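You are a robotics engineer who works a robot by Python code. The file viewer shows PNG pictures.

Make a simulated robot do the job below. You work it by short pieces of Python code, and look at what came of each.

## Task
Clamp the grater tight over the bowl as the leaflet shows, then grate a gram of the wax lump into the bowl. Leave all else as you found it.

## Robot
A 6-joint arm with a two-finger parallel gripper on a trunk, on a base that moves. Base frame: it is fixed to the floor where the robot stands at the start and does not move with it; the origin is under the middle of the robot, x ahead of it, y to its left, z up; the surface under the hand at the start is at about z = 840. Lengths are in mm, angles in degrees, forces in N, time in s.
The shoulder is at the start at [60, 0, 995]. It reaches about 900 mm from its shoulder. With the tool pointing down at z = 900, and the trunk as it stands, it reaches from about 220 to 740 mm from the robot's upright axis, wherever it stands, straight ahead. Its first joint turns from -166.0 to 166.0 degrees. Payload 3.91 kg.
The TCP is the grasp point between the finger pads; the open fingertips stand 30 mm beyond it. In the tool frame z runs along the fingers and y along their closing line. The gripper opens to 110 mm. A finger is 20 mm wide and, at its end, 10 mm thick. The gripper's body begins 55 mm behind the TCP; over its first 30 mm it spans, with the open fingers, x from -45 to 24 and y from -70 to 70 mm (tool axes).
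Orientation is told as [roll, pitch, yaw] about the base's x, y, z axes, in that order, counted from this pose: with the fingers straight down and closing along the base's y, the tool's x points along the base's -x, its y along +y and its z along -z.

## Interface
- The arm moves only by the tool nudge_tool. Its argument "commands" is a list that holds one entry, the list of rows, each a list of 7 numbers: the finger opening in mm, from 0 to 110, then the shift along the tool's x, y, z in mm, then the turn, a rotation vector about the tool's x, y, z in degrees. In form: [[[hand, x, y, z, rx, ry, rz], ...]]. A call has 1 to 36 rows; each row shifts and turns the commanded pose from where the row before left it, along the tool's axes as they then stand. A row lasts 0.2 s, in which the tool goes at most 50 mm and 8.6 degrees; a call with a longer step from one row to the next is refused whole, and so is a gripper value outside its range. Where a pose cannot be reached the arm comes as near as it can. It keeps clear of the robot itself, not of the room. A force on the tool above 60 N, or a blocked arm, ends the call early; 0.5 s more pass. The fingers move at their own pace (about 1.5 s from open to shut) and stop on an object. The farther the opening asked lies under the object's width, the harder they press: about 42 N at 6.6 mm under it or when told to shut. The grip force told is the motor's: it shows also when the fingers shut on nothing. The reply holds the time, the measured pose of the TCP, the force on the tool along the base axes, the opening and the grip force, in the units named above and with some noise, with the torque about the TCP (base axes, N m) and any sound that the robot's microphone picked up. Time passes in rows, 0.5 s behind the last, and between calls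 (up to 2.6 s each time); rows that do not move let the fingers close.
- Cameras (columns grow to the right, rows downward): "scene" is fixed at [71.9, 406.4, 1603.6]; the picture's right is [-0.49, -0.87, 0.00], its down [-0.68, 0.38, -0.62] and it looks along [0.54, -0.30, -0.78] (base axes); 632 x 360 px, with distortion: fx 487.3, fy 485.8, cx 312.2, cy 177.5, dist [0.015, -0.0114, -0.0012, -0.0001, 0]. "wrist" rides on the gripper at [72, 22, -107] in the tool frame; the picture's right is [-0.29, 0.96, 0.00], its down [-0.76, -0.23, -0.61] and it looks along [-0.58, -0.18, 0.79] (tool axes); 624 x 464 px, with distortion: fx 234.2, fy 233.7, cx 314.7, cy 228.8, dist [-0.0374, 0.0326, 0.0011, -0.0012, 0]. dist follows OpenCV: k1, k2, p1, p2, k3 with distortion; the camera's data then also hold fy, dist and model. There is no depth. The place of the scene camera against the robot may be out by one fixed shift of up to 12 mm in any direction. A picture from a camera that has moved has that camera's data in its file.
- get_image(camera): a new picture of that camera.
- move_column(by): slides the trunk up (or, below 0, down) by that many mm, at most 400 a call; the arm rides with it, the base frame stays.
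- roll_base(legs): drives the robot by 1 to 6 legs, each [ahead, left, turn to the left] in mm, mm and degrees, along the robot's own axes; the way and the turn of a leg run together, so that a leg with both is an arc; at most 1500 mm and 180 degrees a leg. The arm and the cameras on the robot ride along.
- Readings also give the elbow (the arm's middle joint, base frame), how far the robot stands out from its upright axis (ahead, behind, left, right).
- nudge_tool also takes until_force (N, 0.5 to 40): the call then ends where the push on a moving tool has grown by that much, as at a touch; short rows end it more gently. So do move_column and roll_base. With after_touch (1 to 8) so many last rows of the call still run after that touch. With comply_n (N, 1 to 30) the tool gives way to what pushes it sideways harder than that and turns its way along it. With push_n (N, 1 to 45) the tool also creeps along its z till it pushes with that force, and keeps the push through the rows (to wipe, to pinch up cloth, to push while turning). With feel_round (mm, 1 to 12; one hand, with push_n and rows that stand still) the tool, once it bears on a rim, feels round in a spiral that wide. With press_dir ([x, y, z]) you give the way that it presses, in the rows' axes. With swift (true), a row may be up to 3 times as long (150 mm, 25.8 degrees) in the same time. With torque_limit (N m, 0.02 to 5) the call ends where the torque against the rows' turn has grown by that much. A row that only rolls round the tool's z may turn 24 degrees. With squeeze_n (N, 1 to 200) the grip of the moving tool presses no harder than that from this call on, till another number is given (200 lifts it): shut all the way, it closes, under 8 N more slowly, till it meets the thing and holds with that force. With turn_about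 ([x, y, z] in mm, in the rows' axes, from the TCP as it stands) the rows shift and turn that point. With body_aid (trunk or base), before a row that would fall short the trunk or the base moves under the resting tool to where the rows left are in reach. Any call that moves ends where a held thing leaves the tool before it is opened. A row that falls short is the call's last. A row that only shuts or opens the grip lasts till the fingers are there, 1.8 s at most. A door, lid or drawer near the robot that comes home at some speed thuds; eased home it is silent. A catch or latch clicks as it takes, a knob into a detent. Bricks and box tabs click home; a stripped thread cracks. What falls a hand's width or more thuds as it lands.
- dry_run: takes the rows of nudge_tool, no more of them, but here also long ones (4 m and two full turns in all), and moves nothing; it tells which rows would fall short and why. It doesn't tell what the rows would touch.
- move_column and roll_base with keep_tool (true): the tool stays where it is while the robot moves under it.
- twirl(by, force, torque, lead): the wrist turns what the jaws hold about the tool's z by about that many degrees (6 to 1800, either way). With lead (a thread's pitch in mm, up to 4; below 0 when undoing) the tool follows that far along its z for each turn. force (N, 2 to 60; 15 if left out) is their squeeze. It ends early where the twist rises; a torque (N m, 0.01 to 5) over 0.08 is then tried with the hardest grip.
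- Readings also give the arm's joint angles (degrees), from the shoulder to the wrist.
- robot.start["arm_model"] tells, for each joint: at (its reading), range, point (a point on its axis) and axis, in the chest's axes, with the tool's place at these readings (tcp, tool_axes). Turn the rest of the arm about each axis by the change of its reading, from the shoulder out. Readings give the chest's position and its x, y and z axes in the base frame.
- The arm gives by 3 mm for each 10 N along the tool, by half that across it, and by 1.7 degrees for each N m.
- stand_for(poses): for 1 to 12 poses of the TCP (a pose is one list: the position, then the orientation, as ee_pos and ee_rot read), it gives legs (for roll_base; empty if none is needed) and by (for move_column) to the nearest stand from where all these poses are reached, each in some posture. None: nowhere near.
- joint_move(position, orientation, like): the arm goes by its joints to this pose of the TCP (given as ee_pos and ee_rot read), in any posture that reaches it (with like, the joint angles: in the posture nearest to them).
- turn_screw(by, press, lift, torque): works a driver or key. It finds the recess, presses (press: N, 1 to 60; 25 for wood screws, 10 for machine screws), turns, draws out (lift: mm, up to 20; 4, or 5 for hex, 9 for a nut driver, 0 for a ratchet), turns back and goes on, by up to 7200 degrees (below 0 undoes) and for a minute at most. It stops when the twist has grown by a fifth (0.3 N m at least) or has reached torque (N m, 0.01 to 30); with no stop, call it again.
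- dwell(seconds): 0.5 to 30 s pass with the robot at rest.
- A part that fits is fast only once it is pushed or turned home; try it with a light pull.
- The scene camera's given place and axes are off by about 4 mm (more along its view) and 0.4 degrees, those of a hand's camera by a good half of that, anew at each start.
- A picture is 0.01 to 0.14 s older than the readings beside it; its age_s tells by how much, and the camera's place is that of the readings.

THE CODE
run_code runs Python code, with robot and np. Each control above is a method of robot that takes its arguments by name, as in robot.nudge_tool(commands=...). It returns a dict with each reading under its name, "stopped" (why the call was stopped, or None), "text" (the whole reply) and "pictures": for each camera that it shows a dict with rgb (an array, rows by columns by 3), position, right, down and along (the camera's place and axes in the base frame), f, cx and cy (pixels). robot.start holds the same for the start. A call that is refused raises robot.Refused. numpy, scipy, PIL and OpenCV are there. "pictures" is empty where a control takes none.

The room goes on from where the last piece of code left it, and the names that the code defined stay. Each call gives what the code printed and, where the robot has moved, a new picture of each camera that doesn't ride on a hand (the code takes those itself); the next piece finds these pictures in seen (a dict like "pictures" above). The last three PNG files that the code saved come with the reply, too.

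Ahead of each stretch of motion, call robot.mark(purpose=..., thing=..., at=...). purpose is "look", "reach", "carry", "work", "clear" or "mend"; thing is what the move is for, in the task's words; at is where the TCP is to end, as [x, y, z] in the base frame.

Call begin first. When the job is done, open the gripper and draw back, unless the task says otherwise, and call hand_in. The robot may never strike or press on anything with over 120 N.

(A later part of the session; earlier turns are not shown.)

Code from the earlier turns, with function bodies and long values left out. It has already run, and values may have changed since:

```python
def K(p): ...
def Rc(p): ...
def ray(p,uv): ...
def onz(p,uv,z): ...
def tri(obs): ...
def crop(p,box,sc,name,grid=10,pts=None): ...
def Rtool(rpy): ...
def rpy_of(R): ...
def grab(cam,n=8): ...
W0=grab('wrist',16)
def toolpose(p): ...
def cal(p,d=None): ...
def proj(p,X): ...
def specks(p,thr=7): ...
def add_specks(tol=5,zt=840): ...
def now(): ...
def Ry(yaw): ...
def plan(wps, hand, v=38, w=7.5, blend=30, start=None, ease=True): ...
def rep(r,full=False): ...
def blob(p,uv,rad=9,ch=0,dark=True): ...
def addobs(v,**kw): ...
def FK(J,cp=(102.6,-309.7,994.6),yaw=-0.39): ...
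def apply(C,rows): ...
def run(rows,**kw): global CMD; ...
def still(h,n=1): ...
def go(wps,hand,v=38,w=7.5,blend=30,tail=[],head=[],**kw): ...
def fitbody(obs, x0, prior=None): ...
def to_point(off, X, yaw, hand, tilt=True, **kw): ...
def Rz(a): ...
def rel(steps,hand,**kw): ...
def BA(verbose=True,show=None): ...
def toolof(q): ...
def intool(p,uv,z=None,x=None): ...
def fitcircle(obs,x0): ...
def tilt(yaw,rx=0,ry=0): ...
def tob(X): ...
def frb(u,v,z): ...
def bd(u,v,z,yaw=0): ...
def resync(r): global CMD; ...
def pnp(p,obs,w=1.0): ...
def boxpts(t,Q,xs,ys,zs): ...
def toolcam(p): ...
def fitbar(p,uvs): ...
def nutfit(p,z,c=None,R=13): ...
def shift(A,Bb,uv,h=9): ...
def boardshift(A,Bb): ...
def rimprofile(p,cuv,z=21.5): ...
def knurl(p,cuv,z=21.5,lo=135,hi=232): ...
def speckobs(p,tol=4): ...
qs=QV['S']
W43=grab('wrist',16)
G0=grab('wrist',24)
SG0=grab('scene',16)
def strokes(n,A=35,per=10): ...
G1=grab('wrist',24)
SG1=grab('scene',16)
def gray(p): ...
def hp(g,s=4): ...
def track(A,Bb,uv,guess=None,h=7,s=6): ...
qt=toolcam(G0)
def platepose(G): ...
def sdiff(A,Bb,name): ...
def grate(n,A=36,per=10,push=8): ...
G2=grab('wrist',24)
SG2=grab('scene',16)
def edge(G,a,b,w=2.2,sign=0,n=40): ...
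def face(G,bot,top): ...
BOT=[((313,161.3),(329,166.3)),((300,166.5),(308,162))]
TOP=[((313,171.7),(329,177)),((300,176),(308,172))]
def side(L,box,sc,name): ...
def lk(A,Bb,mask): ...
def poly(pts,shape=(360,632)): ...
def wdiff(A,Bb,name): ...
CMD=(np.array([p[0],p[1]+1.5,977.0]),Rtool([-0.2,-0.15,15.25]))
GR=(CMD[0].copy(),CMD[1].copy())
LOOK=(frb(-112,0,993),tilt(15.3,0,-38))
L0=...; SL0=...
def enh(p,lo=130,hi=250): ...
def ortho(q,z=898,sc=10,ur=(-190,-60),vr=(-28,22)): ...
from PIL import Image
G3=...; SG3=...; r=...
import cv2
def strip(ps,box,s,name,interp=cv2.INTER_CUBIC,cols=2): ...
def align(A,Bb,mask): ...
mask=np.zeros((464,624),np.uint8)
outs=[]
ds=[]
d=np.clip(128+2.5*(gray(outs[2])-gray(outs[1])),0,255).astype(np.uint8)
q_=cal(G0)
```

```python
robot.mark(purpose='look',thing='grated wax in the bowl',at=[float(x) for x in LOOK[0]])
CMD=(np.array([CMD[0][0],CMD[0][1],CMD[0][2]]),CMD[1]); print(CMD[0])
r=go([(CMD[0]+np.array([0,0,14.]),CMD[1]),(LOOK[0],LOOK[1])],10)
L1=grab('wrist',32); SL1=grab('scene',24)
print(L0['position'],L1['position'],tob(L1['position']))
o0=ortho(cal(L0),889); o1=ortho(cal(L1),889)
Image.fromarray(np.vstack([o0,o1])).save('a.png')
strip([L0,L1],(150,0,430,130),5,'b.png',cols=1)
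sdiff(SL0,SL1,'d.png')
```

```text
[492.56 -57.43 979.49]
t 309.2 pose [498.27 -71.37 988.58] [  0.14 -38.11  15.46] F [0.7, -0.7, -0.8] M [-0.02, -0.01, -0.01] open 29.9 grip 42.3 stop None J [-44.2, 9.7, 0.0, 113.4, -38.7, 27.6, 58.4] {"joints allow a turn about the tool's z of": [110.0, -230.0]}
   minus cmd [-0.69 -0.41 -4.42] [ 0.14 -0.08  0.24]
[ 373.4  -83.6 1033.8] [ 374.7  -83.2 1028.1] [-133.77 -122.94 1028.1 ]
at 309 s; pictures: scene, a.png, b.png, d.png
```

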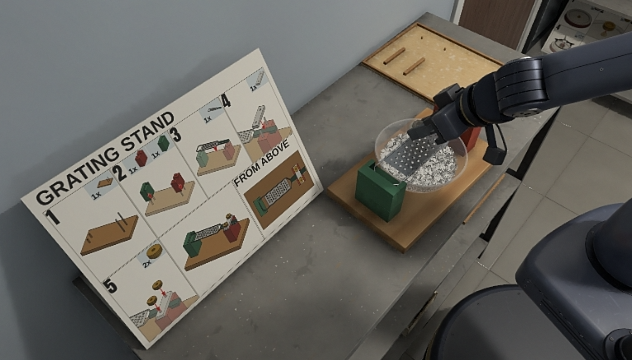

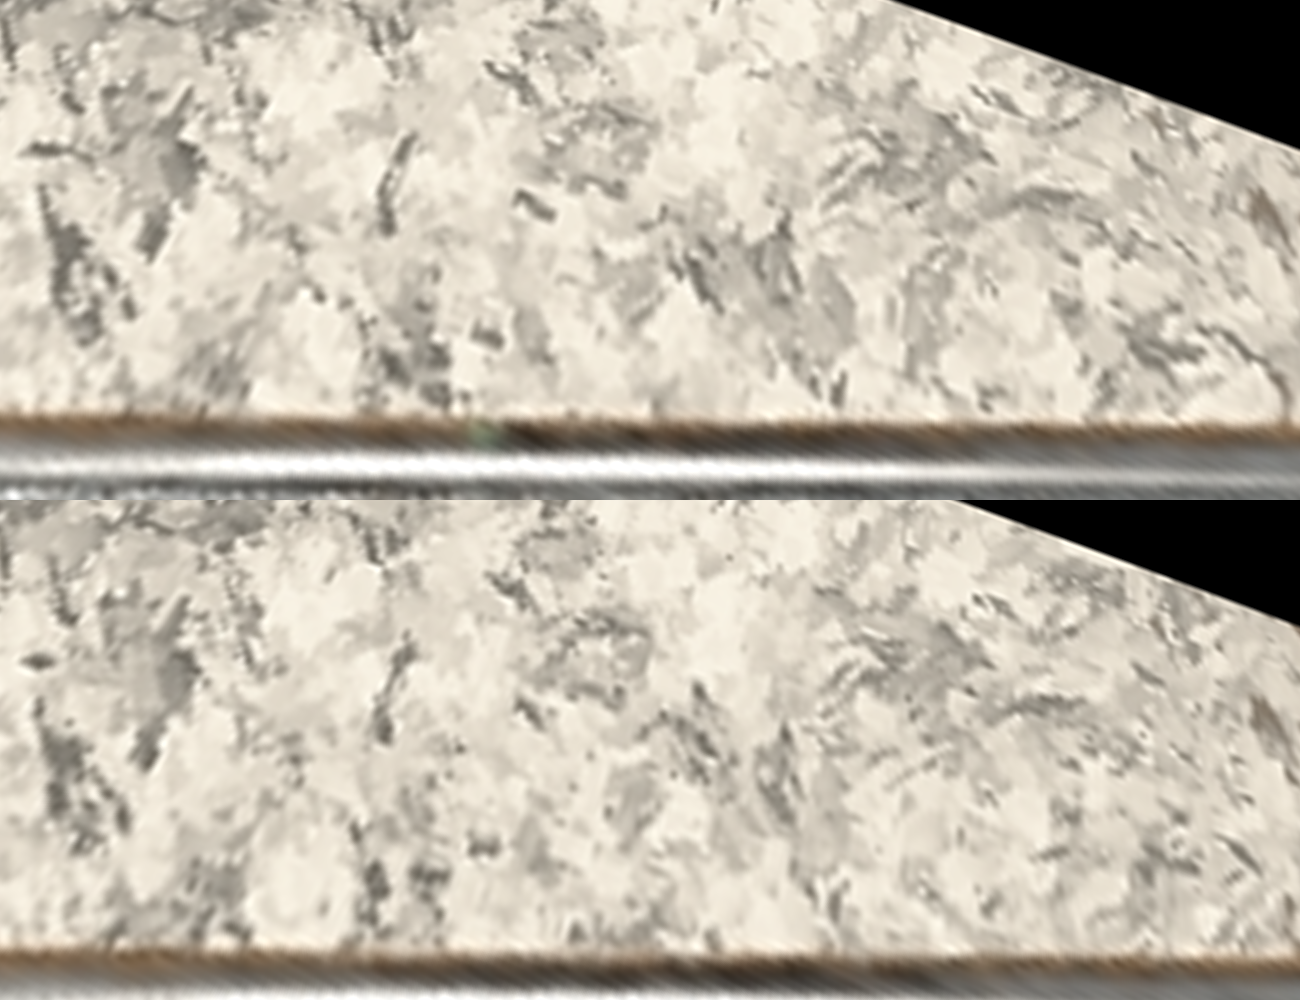

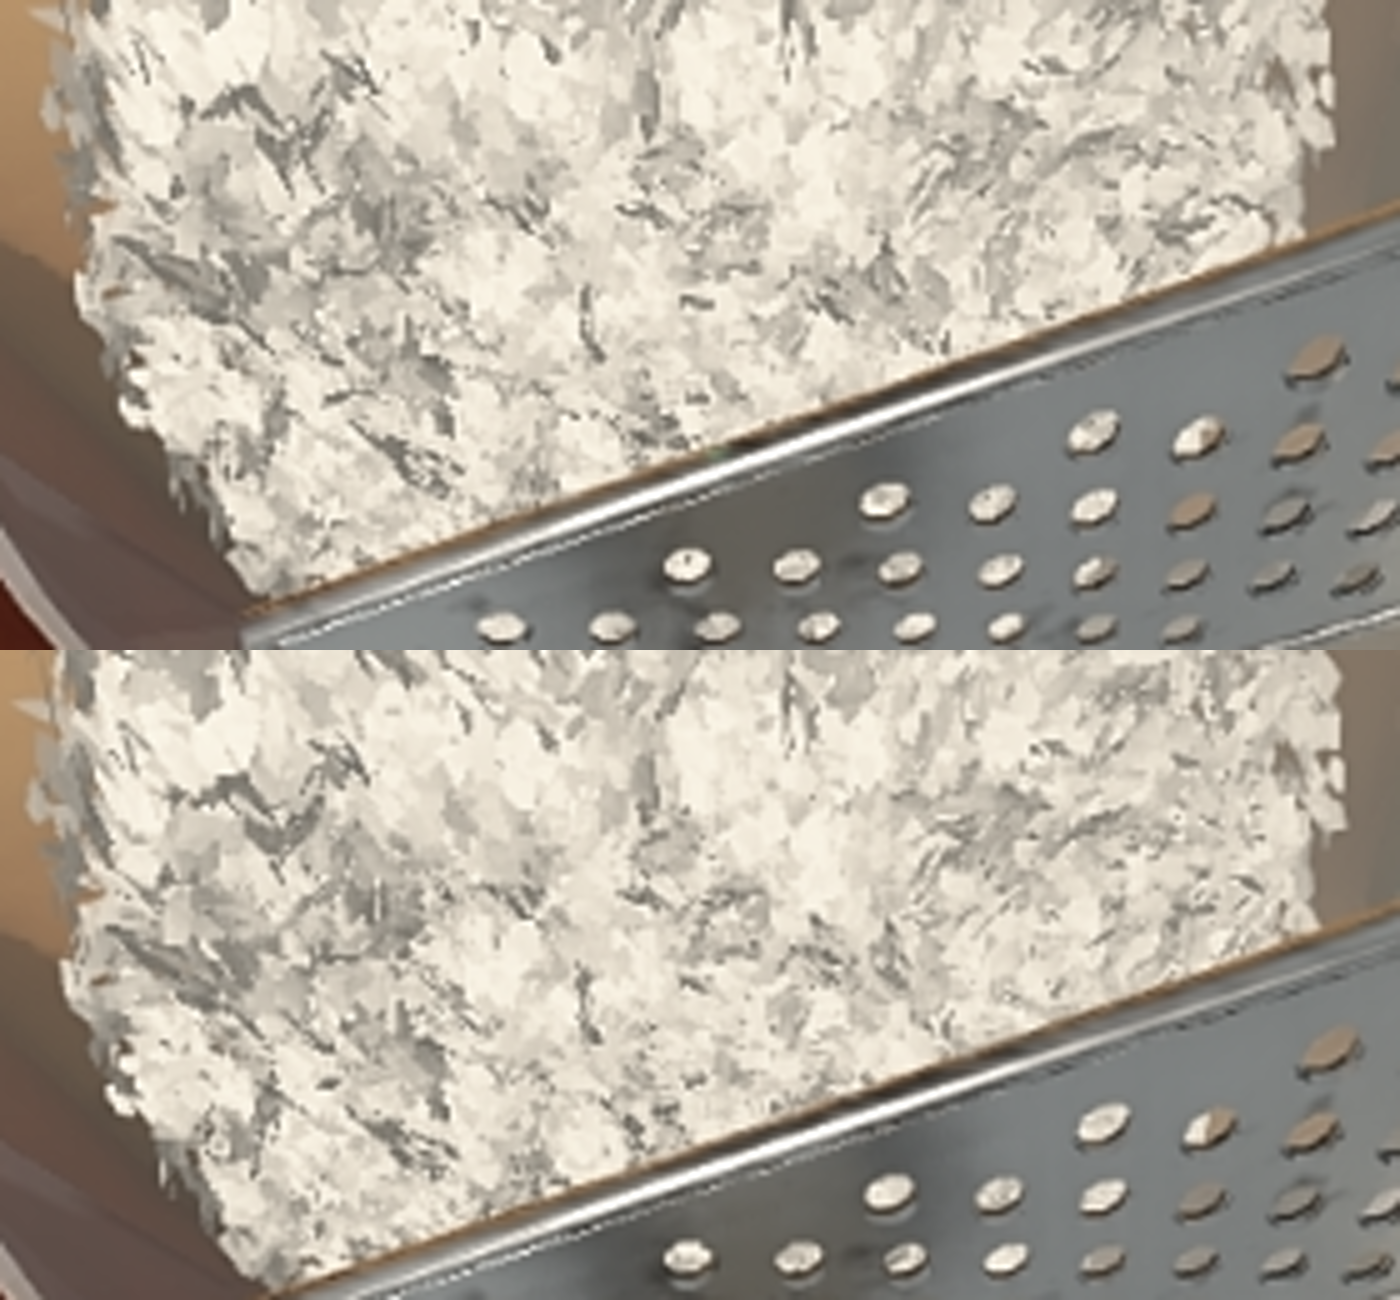

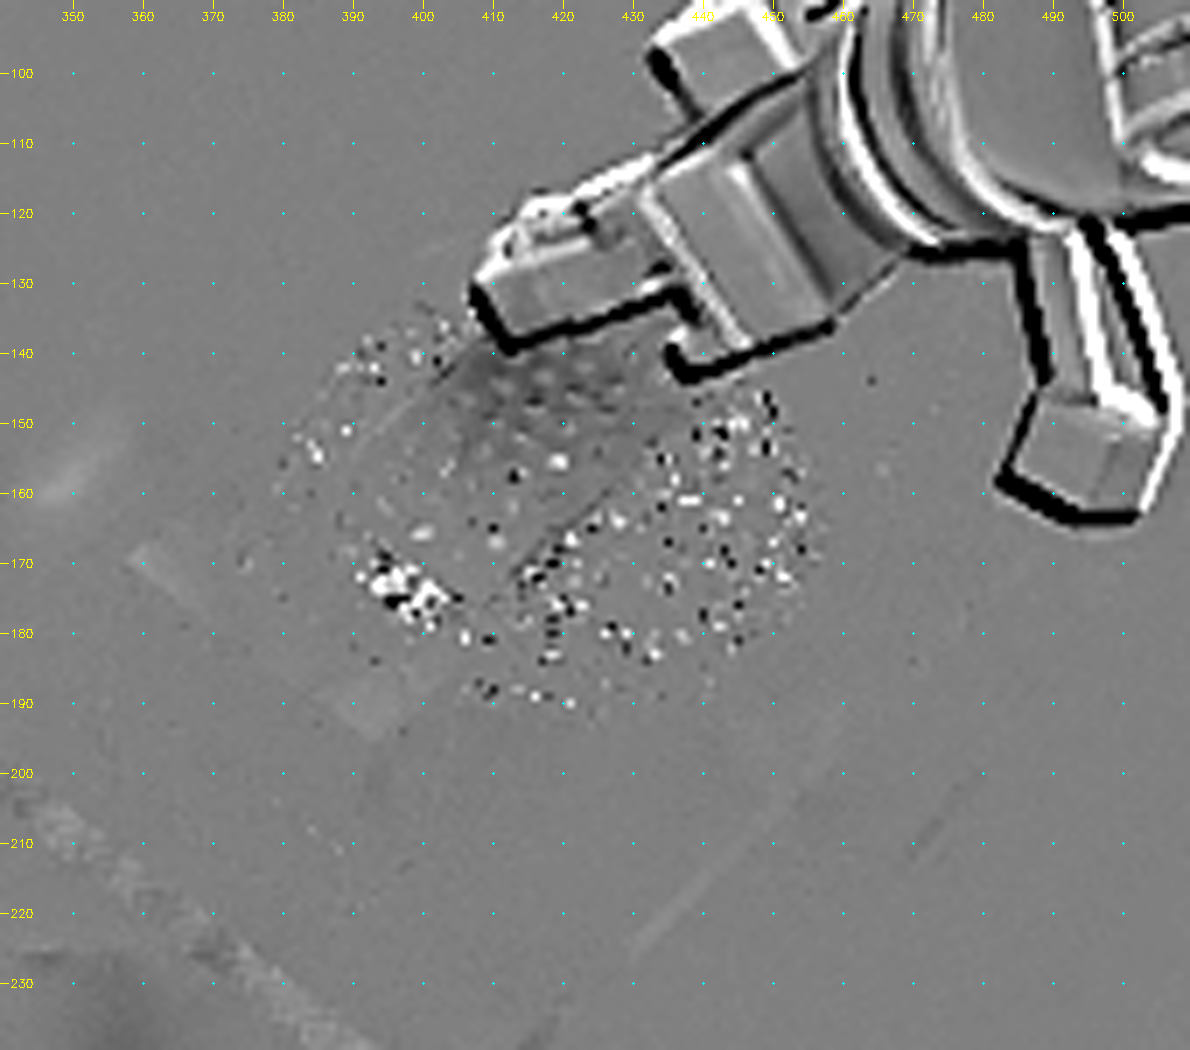

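```python
CMD=(np.array([CMD[0][0],CMD[0][1],988.3]),CMD[1])
print(tob(GR[0]))
o0=ortho(cal(L0),892,sc=10,ur=(-195,-55),vr=(-28,18)); o1=ortho(cal(L1),892,sc=10,ur=(-195,-55),vr=(-28,18))
g0=o0.mean(2).astype(np.float32); g1=o1.mean(2).astype(np.float32)
m=np.zeros(g0.shape,np.uint8); m[20:370,20:850]=1; m[130:230,850:1300]=1
H=np.eye(2,3,dtype=np.float32)
for g in (31,15,9): cc,H=cv2.findTransformECC(g1,g0,H,cv2.MOTION_AFFINE,(3,200,1e-7),m,g)
print(cc,H)
g0w=cv2.warpAffine(g0,H,g0.shape[::-1],flags=cv2.INTER_CUBIC+cv2.WARP_INVERSE_MAP)
e=lambda g:np.clip((g-130)*2.2,0,255).astype(np.uint8)
d=cv2.GaussianBlur(g1-g0w,(0,0),6)
Image.fromarray(np.vstack([e(g0w),e(g1),np.clip(128+4*d,0,255).astype(np.uint8)])).save('a.png')
def e2(p): 
    g=np.clip((p['rgb'].astype(np.float32)-130)*2.1,0,255).astype(np.uint8); return {'rgb':g}
strip([e2(L0),e2(L1)],(310,20,425,90),11,'b.png',cols=1)
```

```text
[-126.75   -2.5   977.  ]
0.8453673550238274 [[ 0.99  0.    4.56]
 [ 0.    0.99 -9.14]]
at 309 s; pictures: a.png, b.png
```

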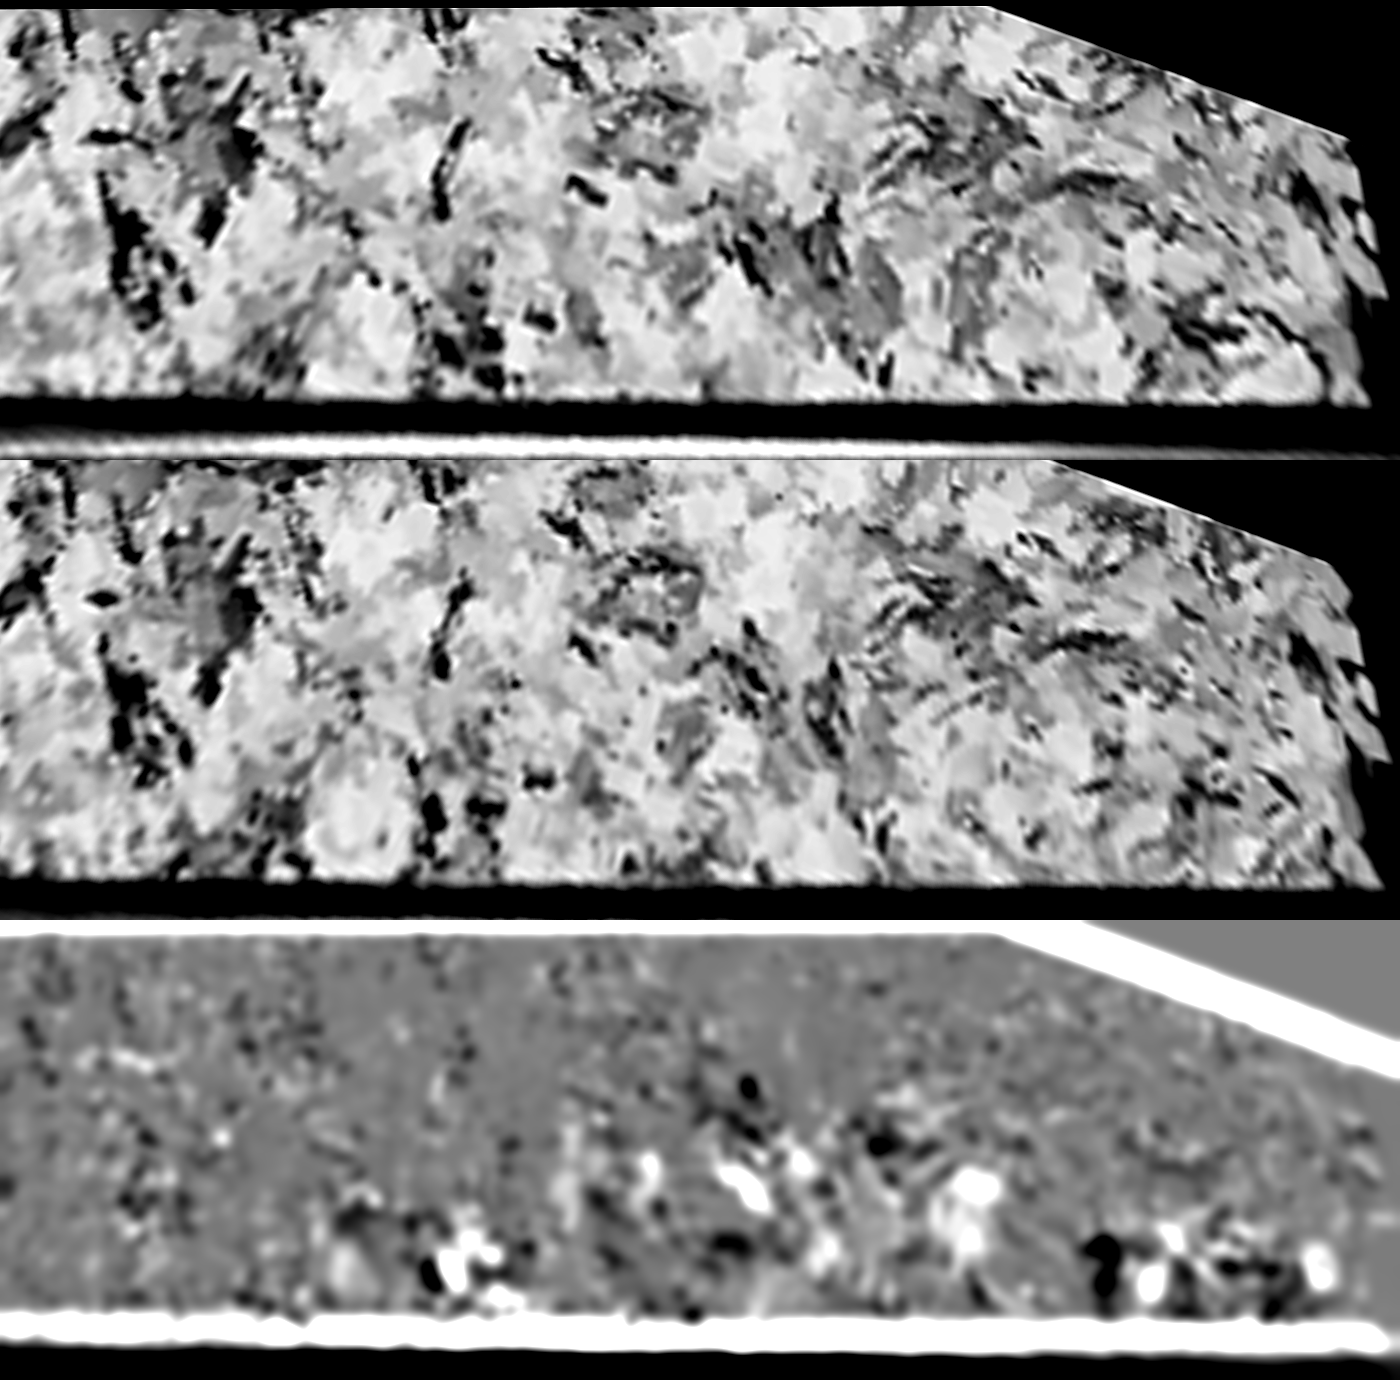

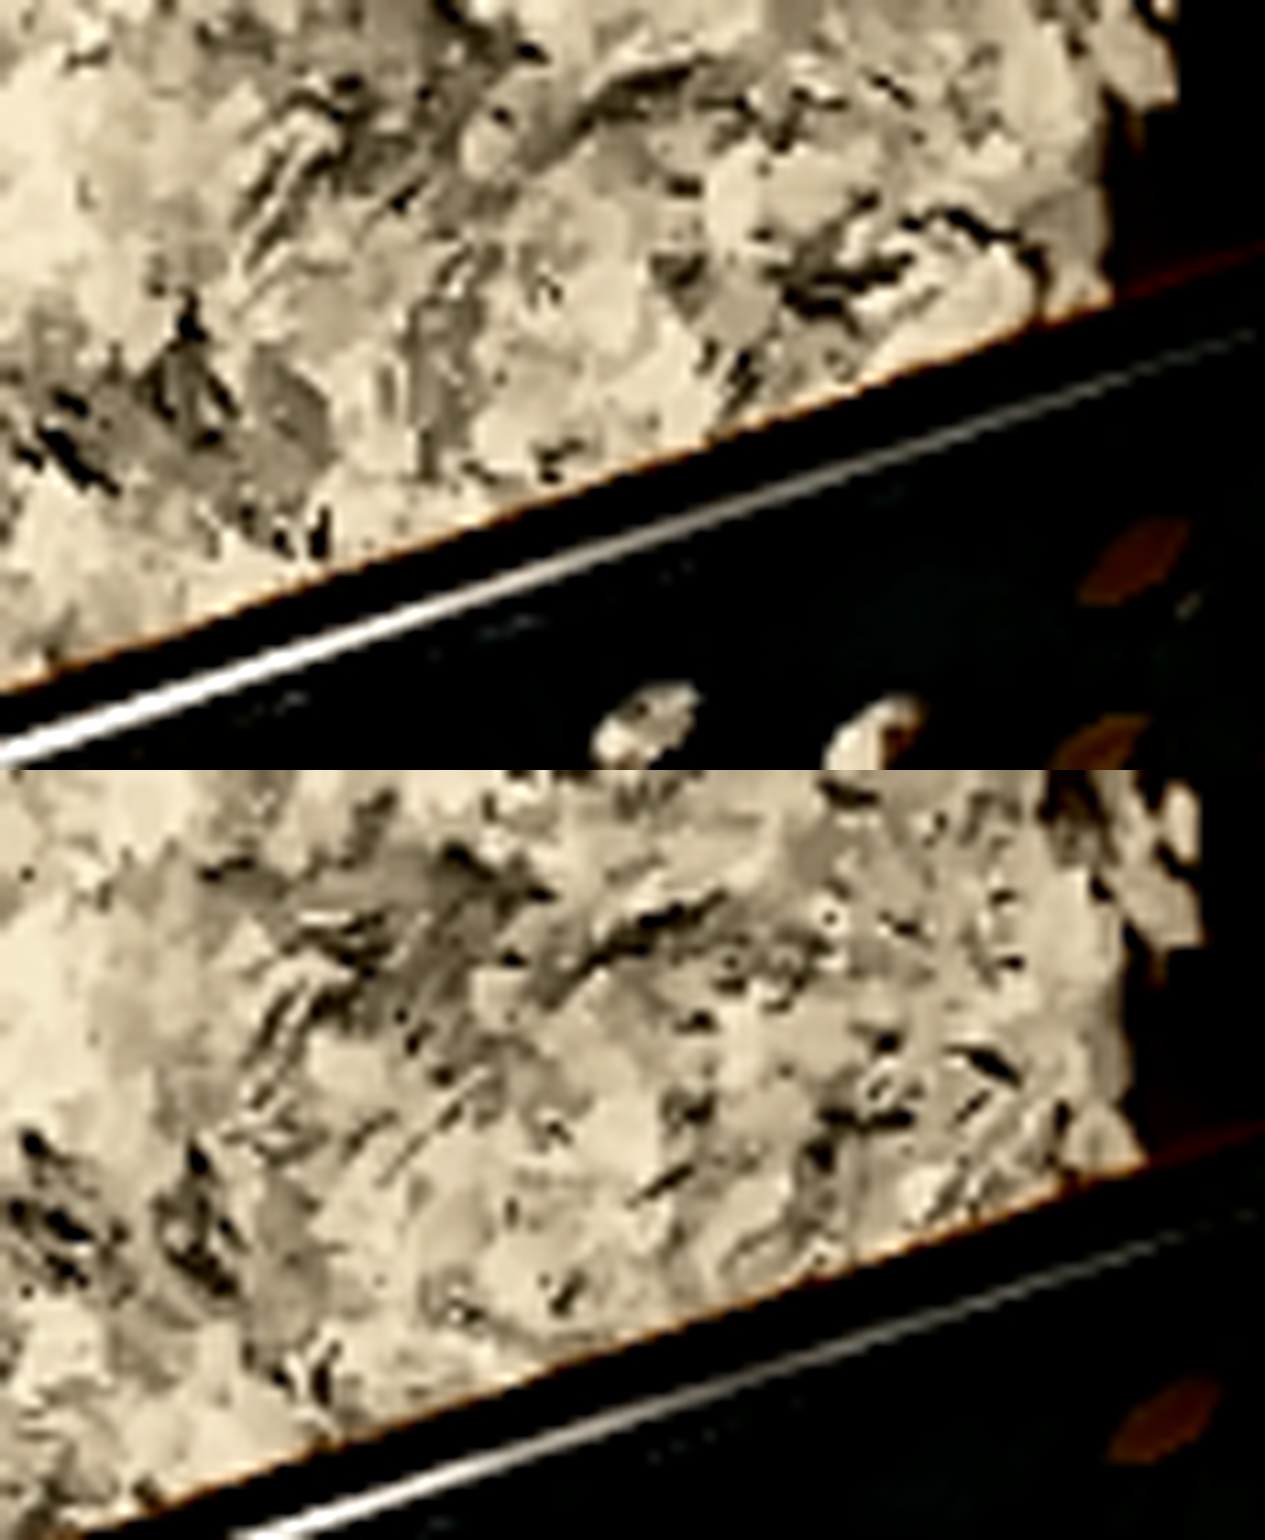

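```python
Xc=frb(-135,0,890); tiles=[]; 
for k in ['W%d'%i for i in range(44)]+['G0','L0','L1']:
    p=globals()[k]; q_=cal(p); d=Xc-q_['position']
    if d@q_['along']<30: continue
    uv=proj(q_,Xc[None])[0]
    if 0<uv[0]<624 and 0<uv[1]<330:
        print(k,uv.round(),tob(q_['position']).round(),np.linalg.norm(d).round())
        o=ortho(q_,890,sc=2,ur=(-195,-45),vr=(-50,50)).copy(); cv2.putText(o,k,(5,20),0,0.7,(255,0,0),2); tiles.append(o)
while len(tiles)%5: tiles.append(tiles[0]*0)
Image.fromarray(np.vstack([np.hstack(tiles[i:i+5]) for i in range(0,len(tiles),5)])).save('a.png')
```

```text
W0 [372. 175.] [-141. -124. 1127.] 267.0
W10 [338. 206.] [-282.   18. 1124.] 277.0
W11 [343. 264.] [-299.   21. 1047.] 228.0
W15 [273.   5.] [-102.   18. 1086.] 200.0
W20 [467.  95.] [ -15.  -67. 1119.] 267.0
W21 [488.  99.] [ -18.  -64. 1085.] 237.0
W25 [368. 237.] [  67.    9. 1120.] 306.0
W26 [370. 249.] [  69.    8. 1100.] 293.0
W29 [448. 190.] [  35.  -34. 1099.] 272.0
W30 [458. 177.] [  28.  -38. 1099.] 268.0
W31 [475. 143.] [  12.  -42. 1098.] 258.0
W32 [485.  44.] [ -24.  -40. 1098.] 239.0
W36 [427. 194.] [  14.  -98. 1120.] 291.0
W37 [430. 196.] [  18. -100. 1118.] 293.0
W38 [433. 205.] [  17. -102. 1102.] 280.0
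W39 [472. 145.] [ -15. -101. 1101.] 263.0
W43 [326. 148.] [-147.  -69. 1097.] 219.0
G0 [327. 153.] [-146.  -69. 1084.] 206.0
L0 [324.  60.] [-131. -121. 1035.] 189.0
L1 [324.  65.] [-131. -120. 1030.] 184.0
at 309 s; pictures: a.png
```

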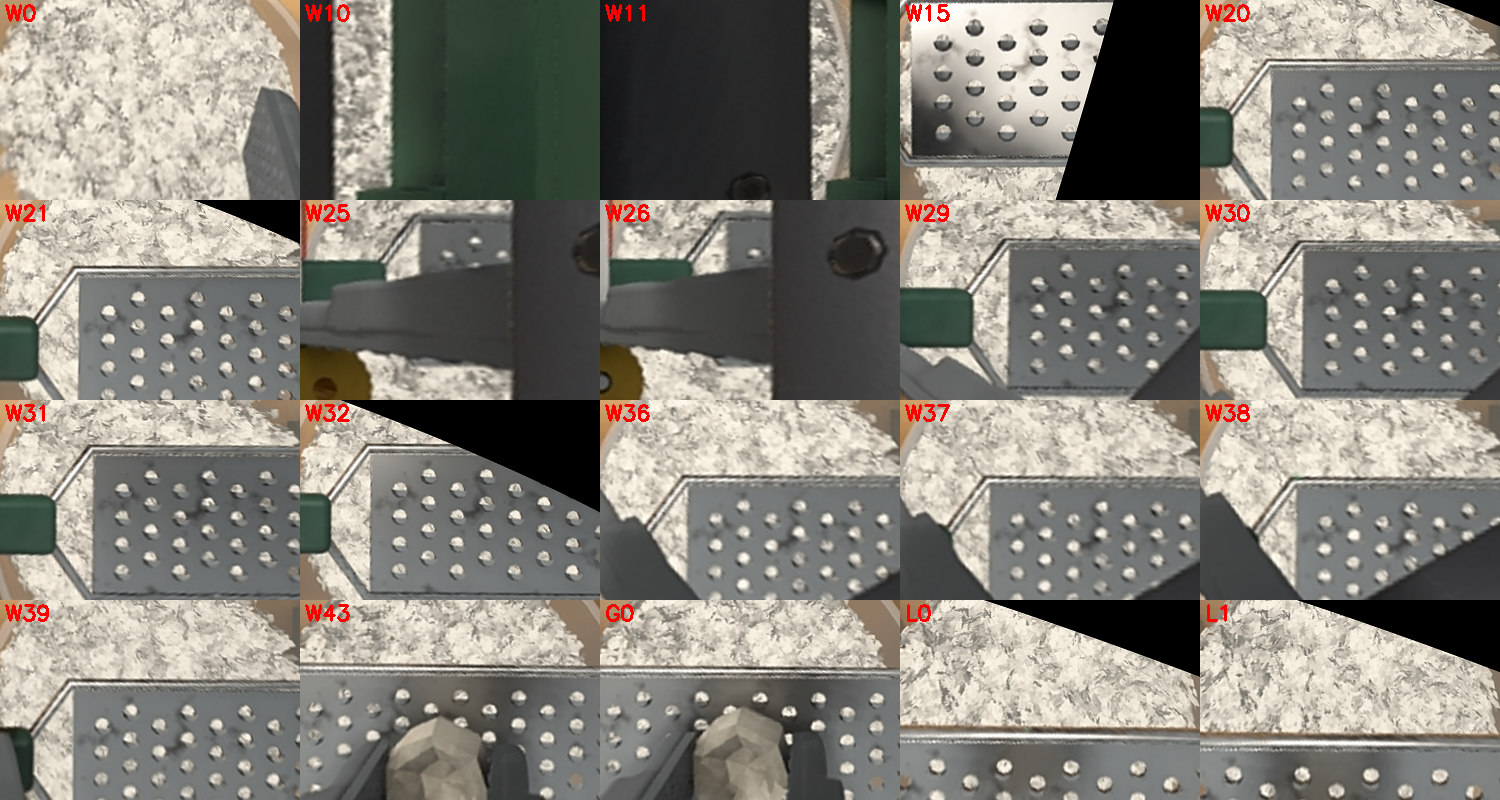

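```python
UR=(-195,-55); VR=(-30,18)
def og(p,z,bl): 
    g=ortho(cal(p),z,sc=9,ur=UR,vr=VR).mean(2).astype(np.float32)
    return cv2.GaussianBlur(g,(0,0),bl) if bl else g
gs=[og(W0,890,0),og(L0,890,5),og(L1,890,5)]
def nrm(g):
    c=g[60:340,50:1000]; return np.clip(140+(g-c.mean())/c.std()*50,0,255).astype(np.uint8)
Image.fromarray(np.vstack([nrm(g) for g in gs])).save('a.png')
crop(enh(L1,120,255),(150,0,430,130),5,'b.png')
crop(enh(W0,120,255),(280,110,440,250),8,'c.png')
```

```text
at 309 s; pictures: a.png, b.png, c.png
```

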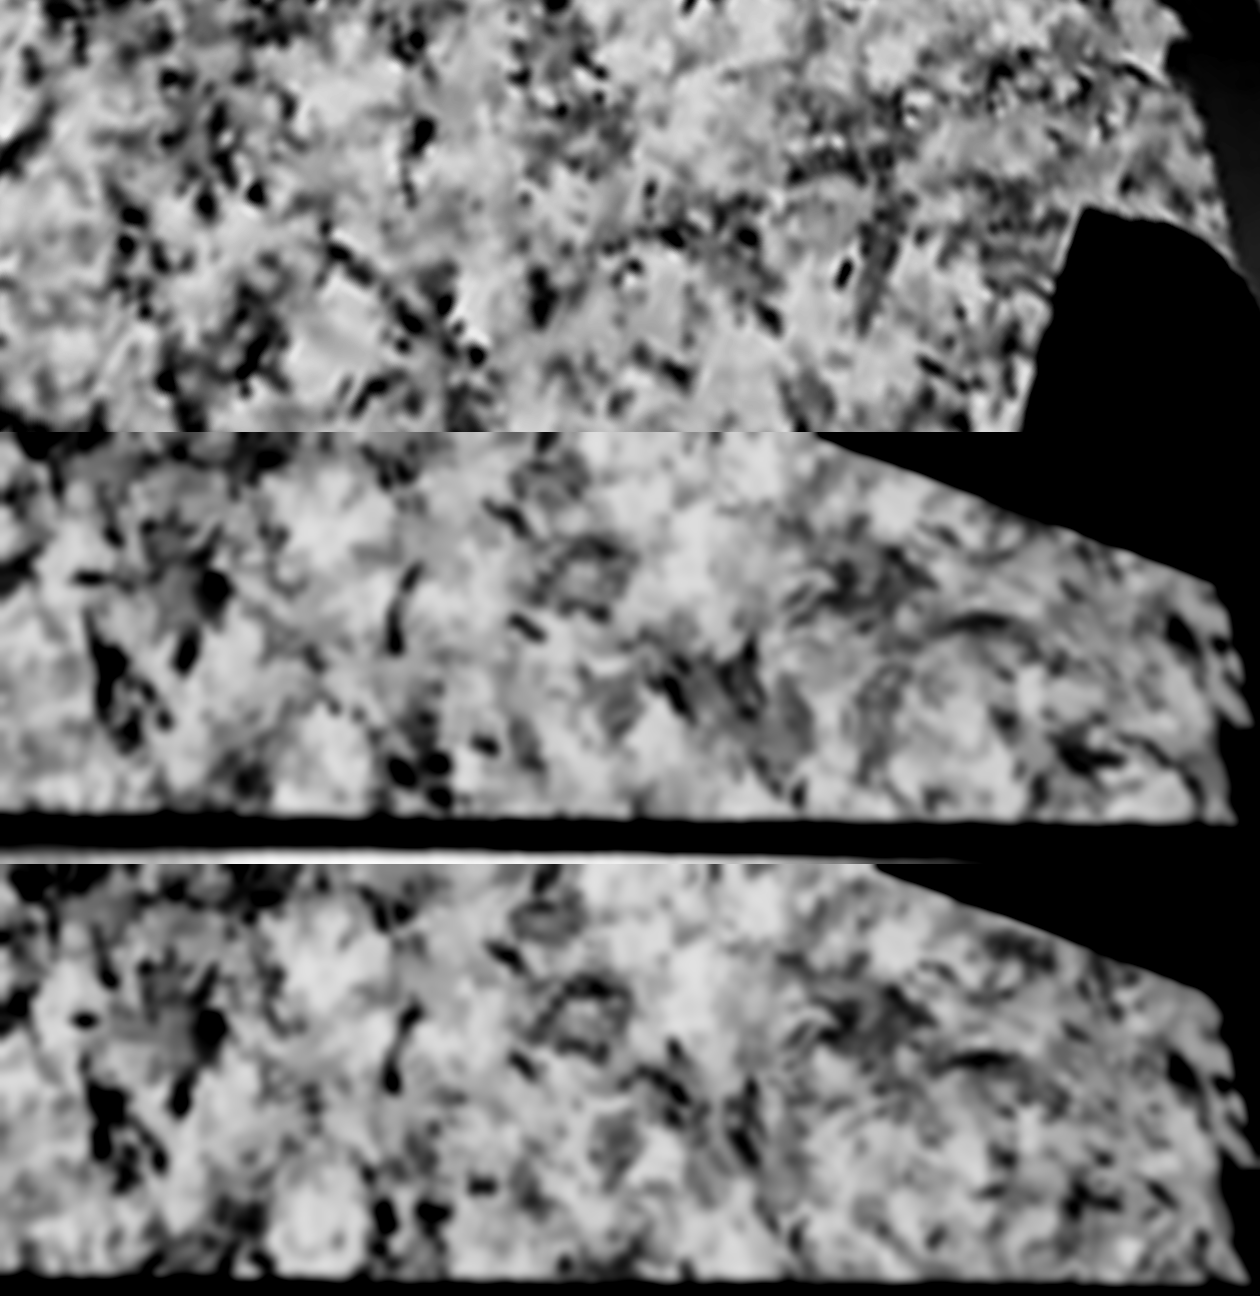

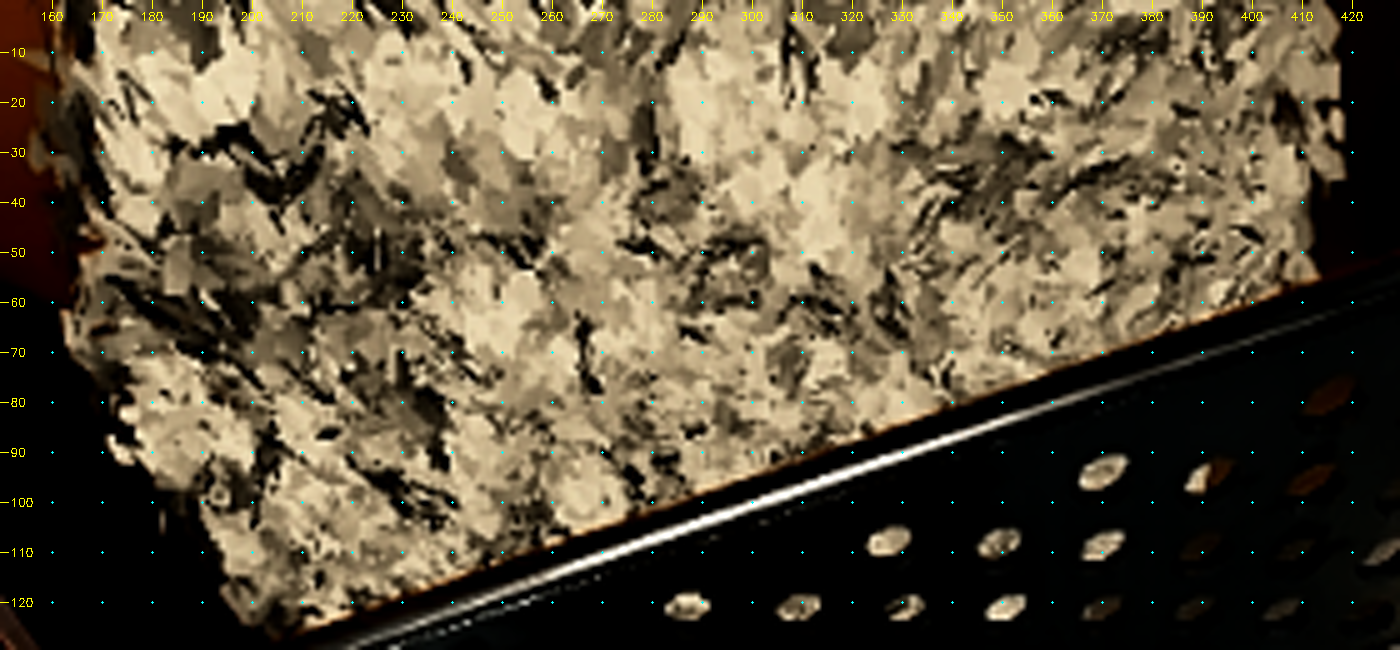

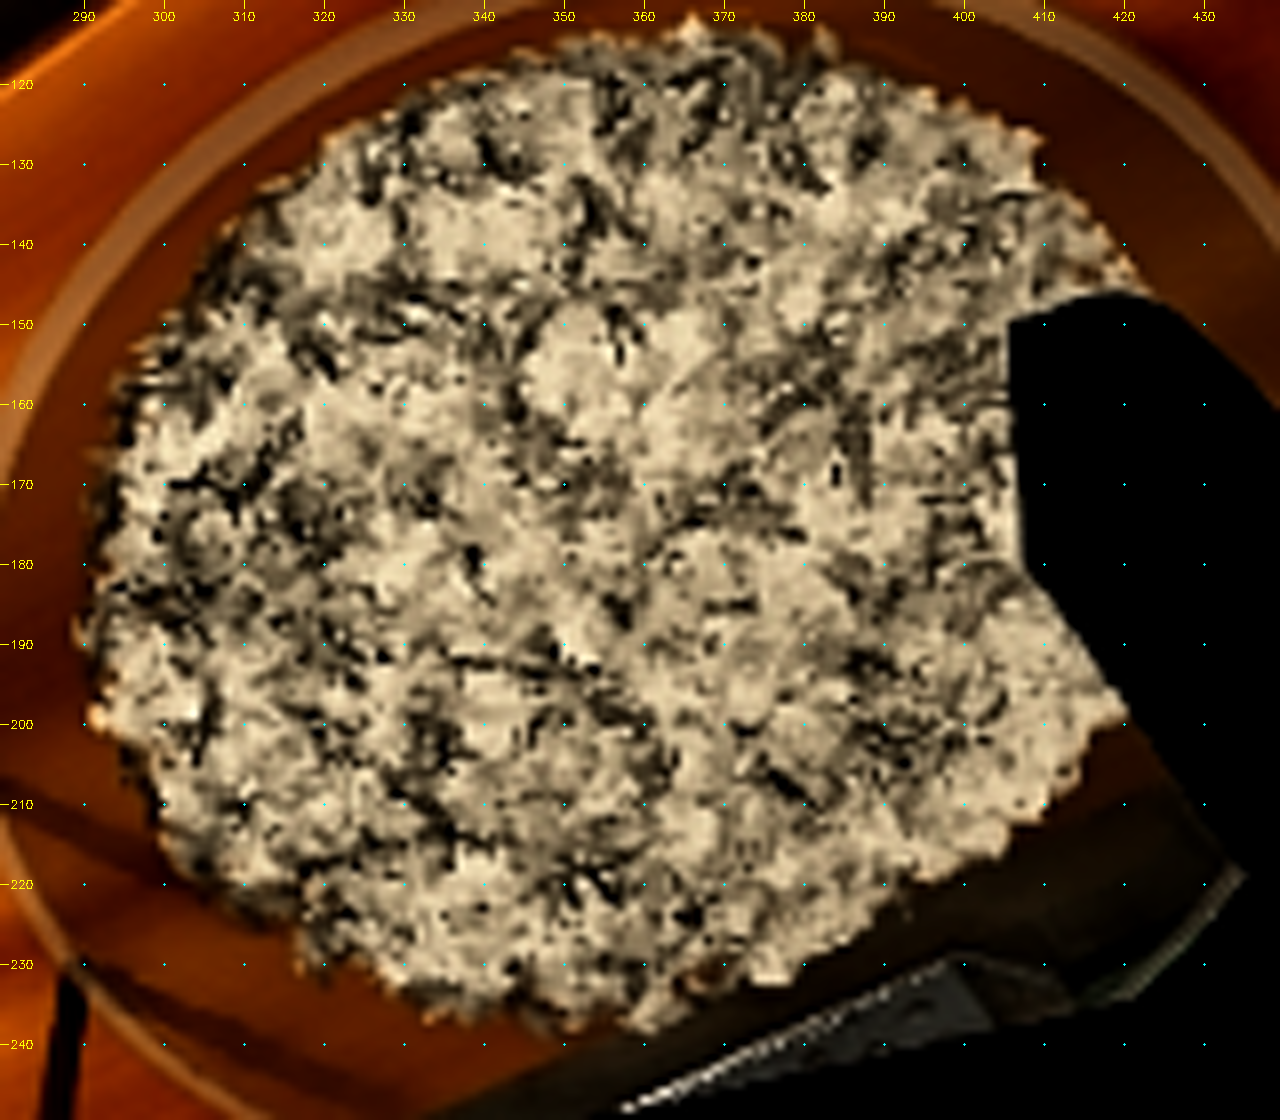

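```python
def st(p,lo,hi): return {'rgb':np.clip((p['rgb'].astype(np.float32)-lo)*255/(hi-lo),0,255).astype(np.uint8)}
strip([st(W43,40,200),st(G0,40,200),st(G1,40,200),st(G3,40,200)],(280,152,350,222),10,'a.png')
strip([st(L0,40,190),st(L1,40,190)],(280,152,350,222),10,'b.png')
a=gray(L0); b=gray(L1); b=b*np.median(a[175:205,300:330]/b[175:205,300:330]); d1=np.clip(128+5*(b-a),0,255).astype(np.uint8)
a=gray(G2); b=gray(G3); b=b*np.median(a[175:205,300:330]/b[175:205,300:330]); d2=np.clip(128+5*(b-a),0,255).astype(np.uint8)
strip([{'rgb':np.dstack([d]*3)} for d in (d1,d2)],(280,152,350,222),10,'c.png',cv2.INTER_NEAREST)
```

```text
at 309 s; pictures: a.png, b.png, c.png
```

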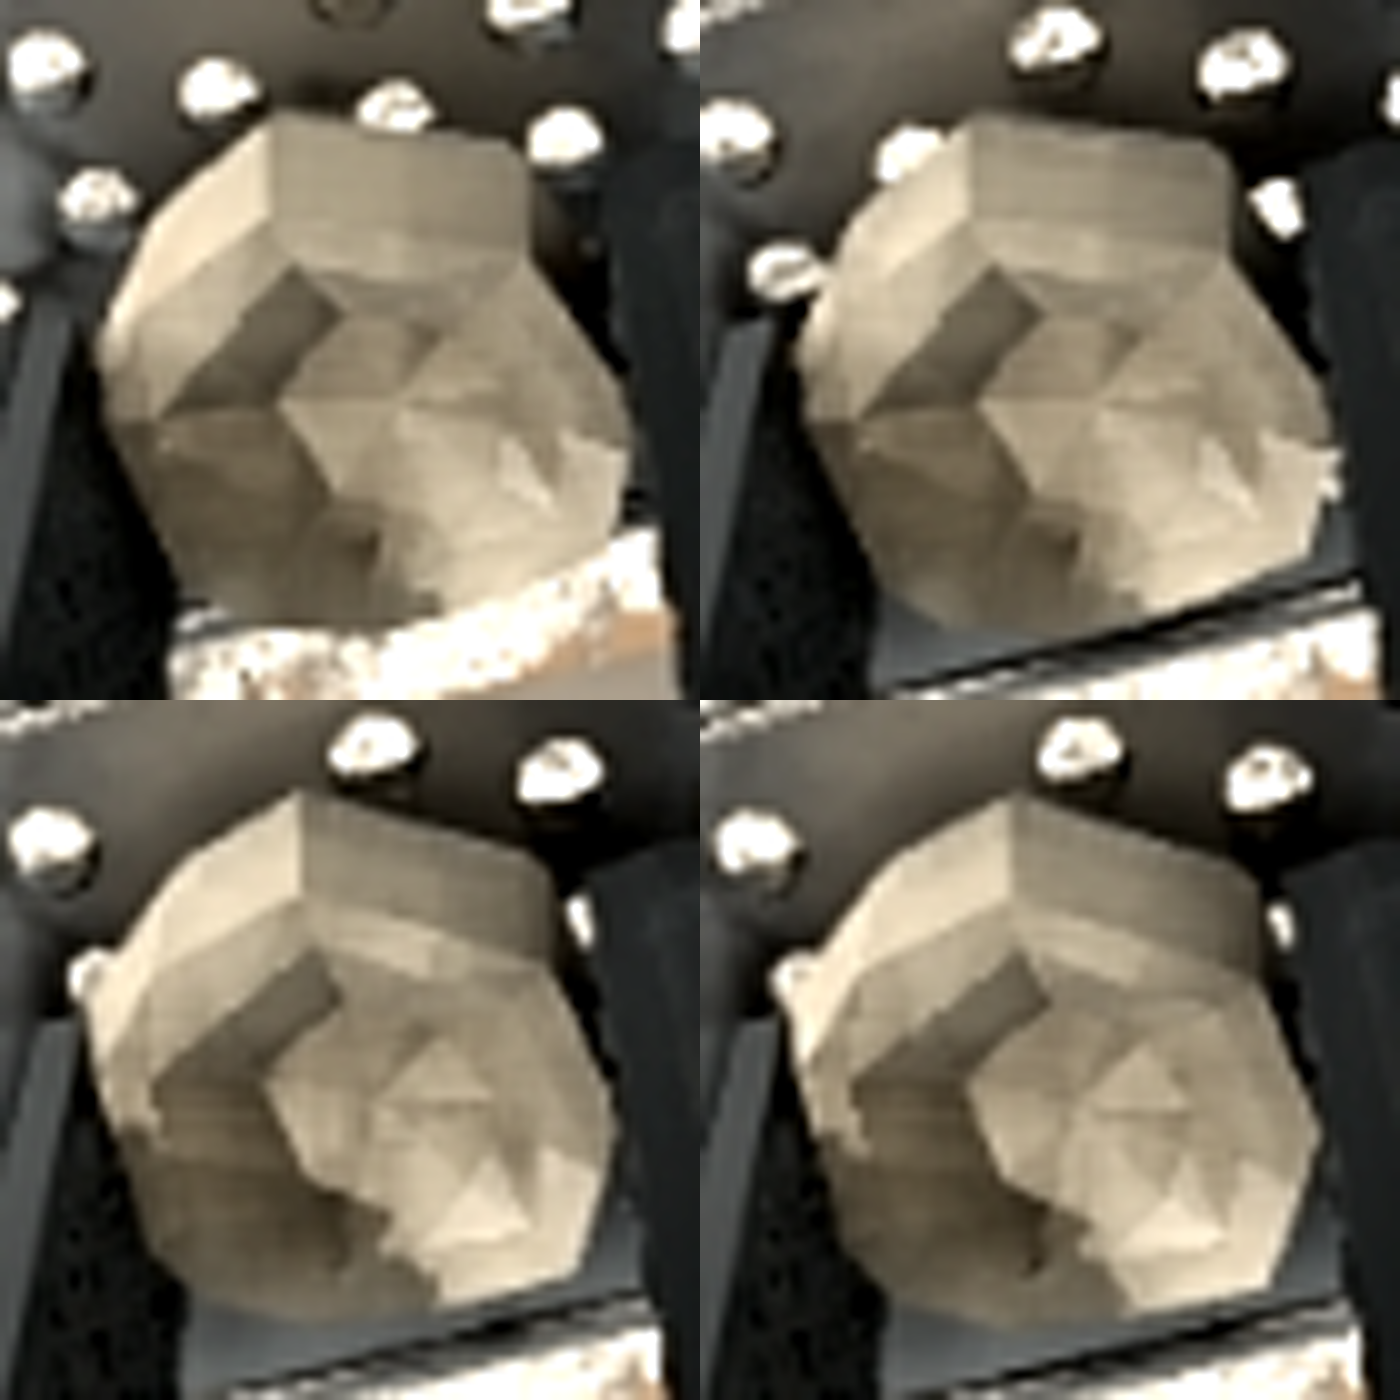

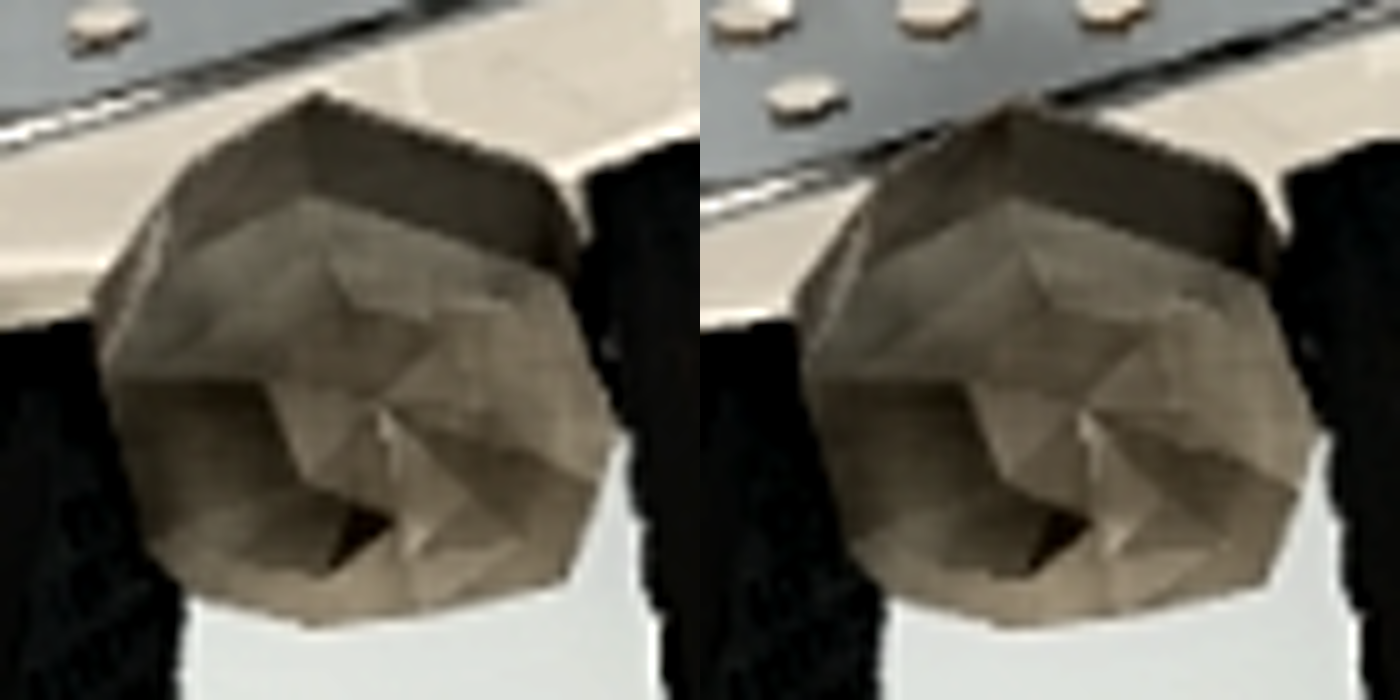

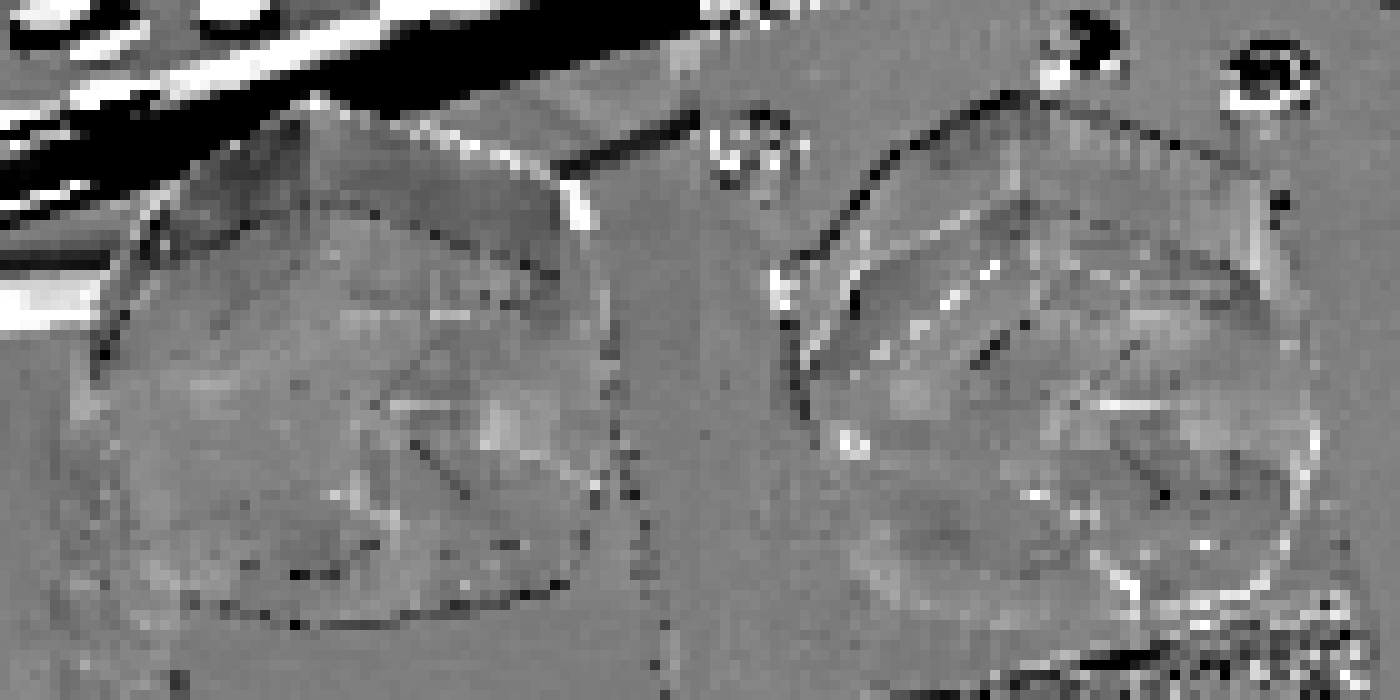

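```python
def epos(p,a,b,h=3,gam=1.0):
    g=(p['rgb'].astype(float).mean(2)/255)**gam; out=[]
    for x in range(a[0],b[0]+1):
        y=int(round(np.interp(x,[a[0],b[0]],[a[1],b[1]]))); c=g[y-h:y+h+1,x]; t=(c-c[-1])/(c[0]-c[-1]); out.append(y-h+t.sum()-0.5)
    return np.array(out)
for nm,a,b in [('bottom',(324,165.2),(333,168.3)),('mid',(313,171.6),(333,178.6)),('midL',(299,176.5),(308,172.3)),('far',(302,212.5),(311,214.3)),('far2',(315,214),(334,210.7))]:
    for gam in (1,2.2):
        d=epos(L1,a,b,2,gam)-epos(L0,a,b,2,gam); print(nm,gam,round(d.mean(),3),round(d.std()/len(d)**.5,3))
print()
for A_,B_ in ((G1,G2),(G2,G3),(G1,G3)):
  for nm,a,b in [('bottom',(314,162),(332,168)),('botL',(299,167.3),(309,162)),('mid',(313,172),(322,175)),('midL',(299,176.5),(308,172.3)),('far2',(324,212.5),(334,210.7))]:
    d=epos(B_,a,b,2)-epos(A_,a,b,2); print(nm,round(d.mean(),3),round(d.std()/len(d)**.5,3),end=' | ')
  print()
for z in (35,34,26,25): print(z,proj(qt,np.array([[15,0,z],[-15,0,z]],float)))
```

```text
bottom 1 0.315 0.029
bottom 2.2 0.297 0.035
mid 1 0.28 0.049
mid 2.2 0.303 0.052
midL 1 0.406 0.092
midL 2.2 0.421 0.091
far 1 0.175 0.051
far 2.2 0.176 0.049
far2 1 0.246 0.03
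far2 2.2 0.238 0.025

bottom 0.216 0.069 | botL 0.26 0.031 | mid 0.077 0.107 | midL 0.234 0.048 | far2 0.403 0.072 | 
bottom 0.299 0.044 | botL 0.373 0.036 | mid 0.266 0.086 | midL 0.46 0.044 | far2 0.17 0.04 | 
bottom 0.515 0.066 | botL 0.632 0.05 | mid 0.343 0.084 | midL 0.694 0.059 | far2 0.573 0.095 | 
35 [[310.04 163.99]
 [323.07 203.31]]
34 [[310.01 164.61]
 [323.11 204.06]]
26 [[309.78 169.8 ]
 [323.44 210.31]]
25 [[309.75 170.48]
 [323.48 211.13]]
at 309 s; pictures: none, as the robot has not moved
```

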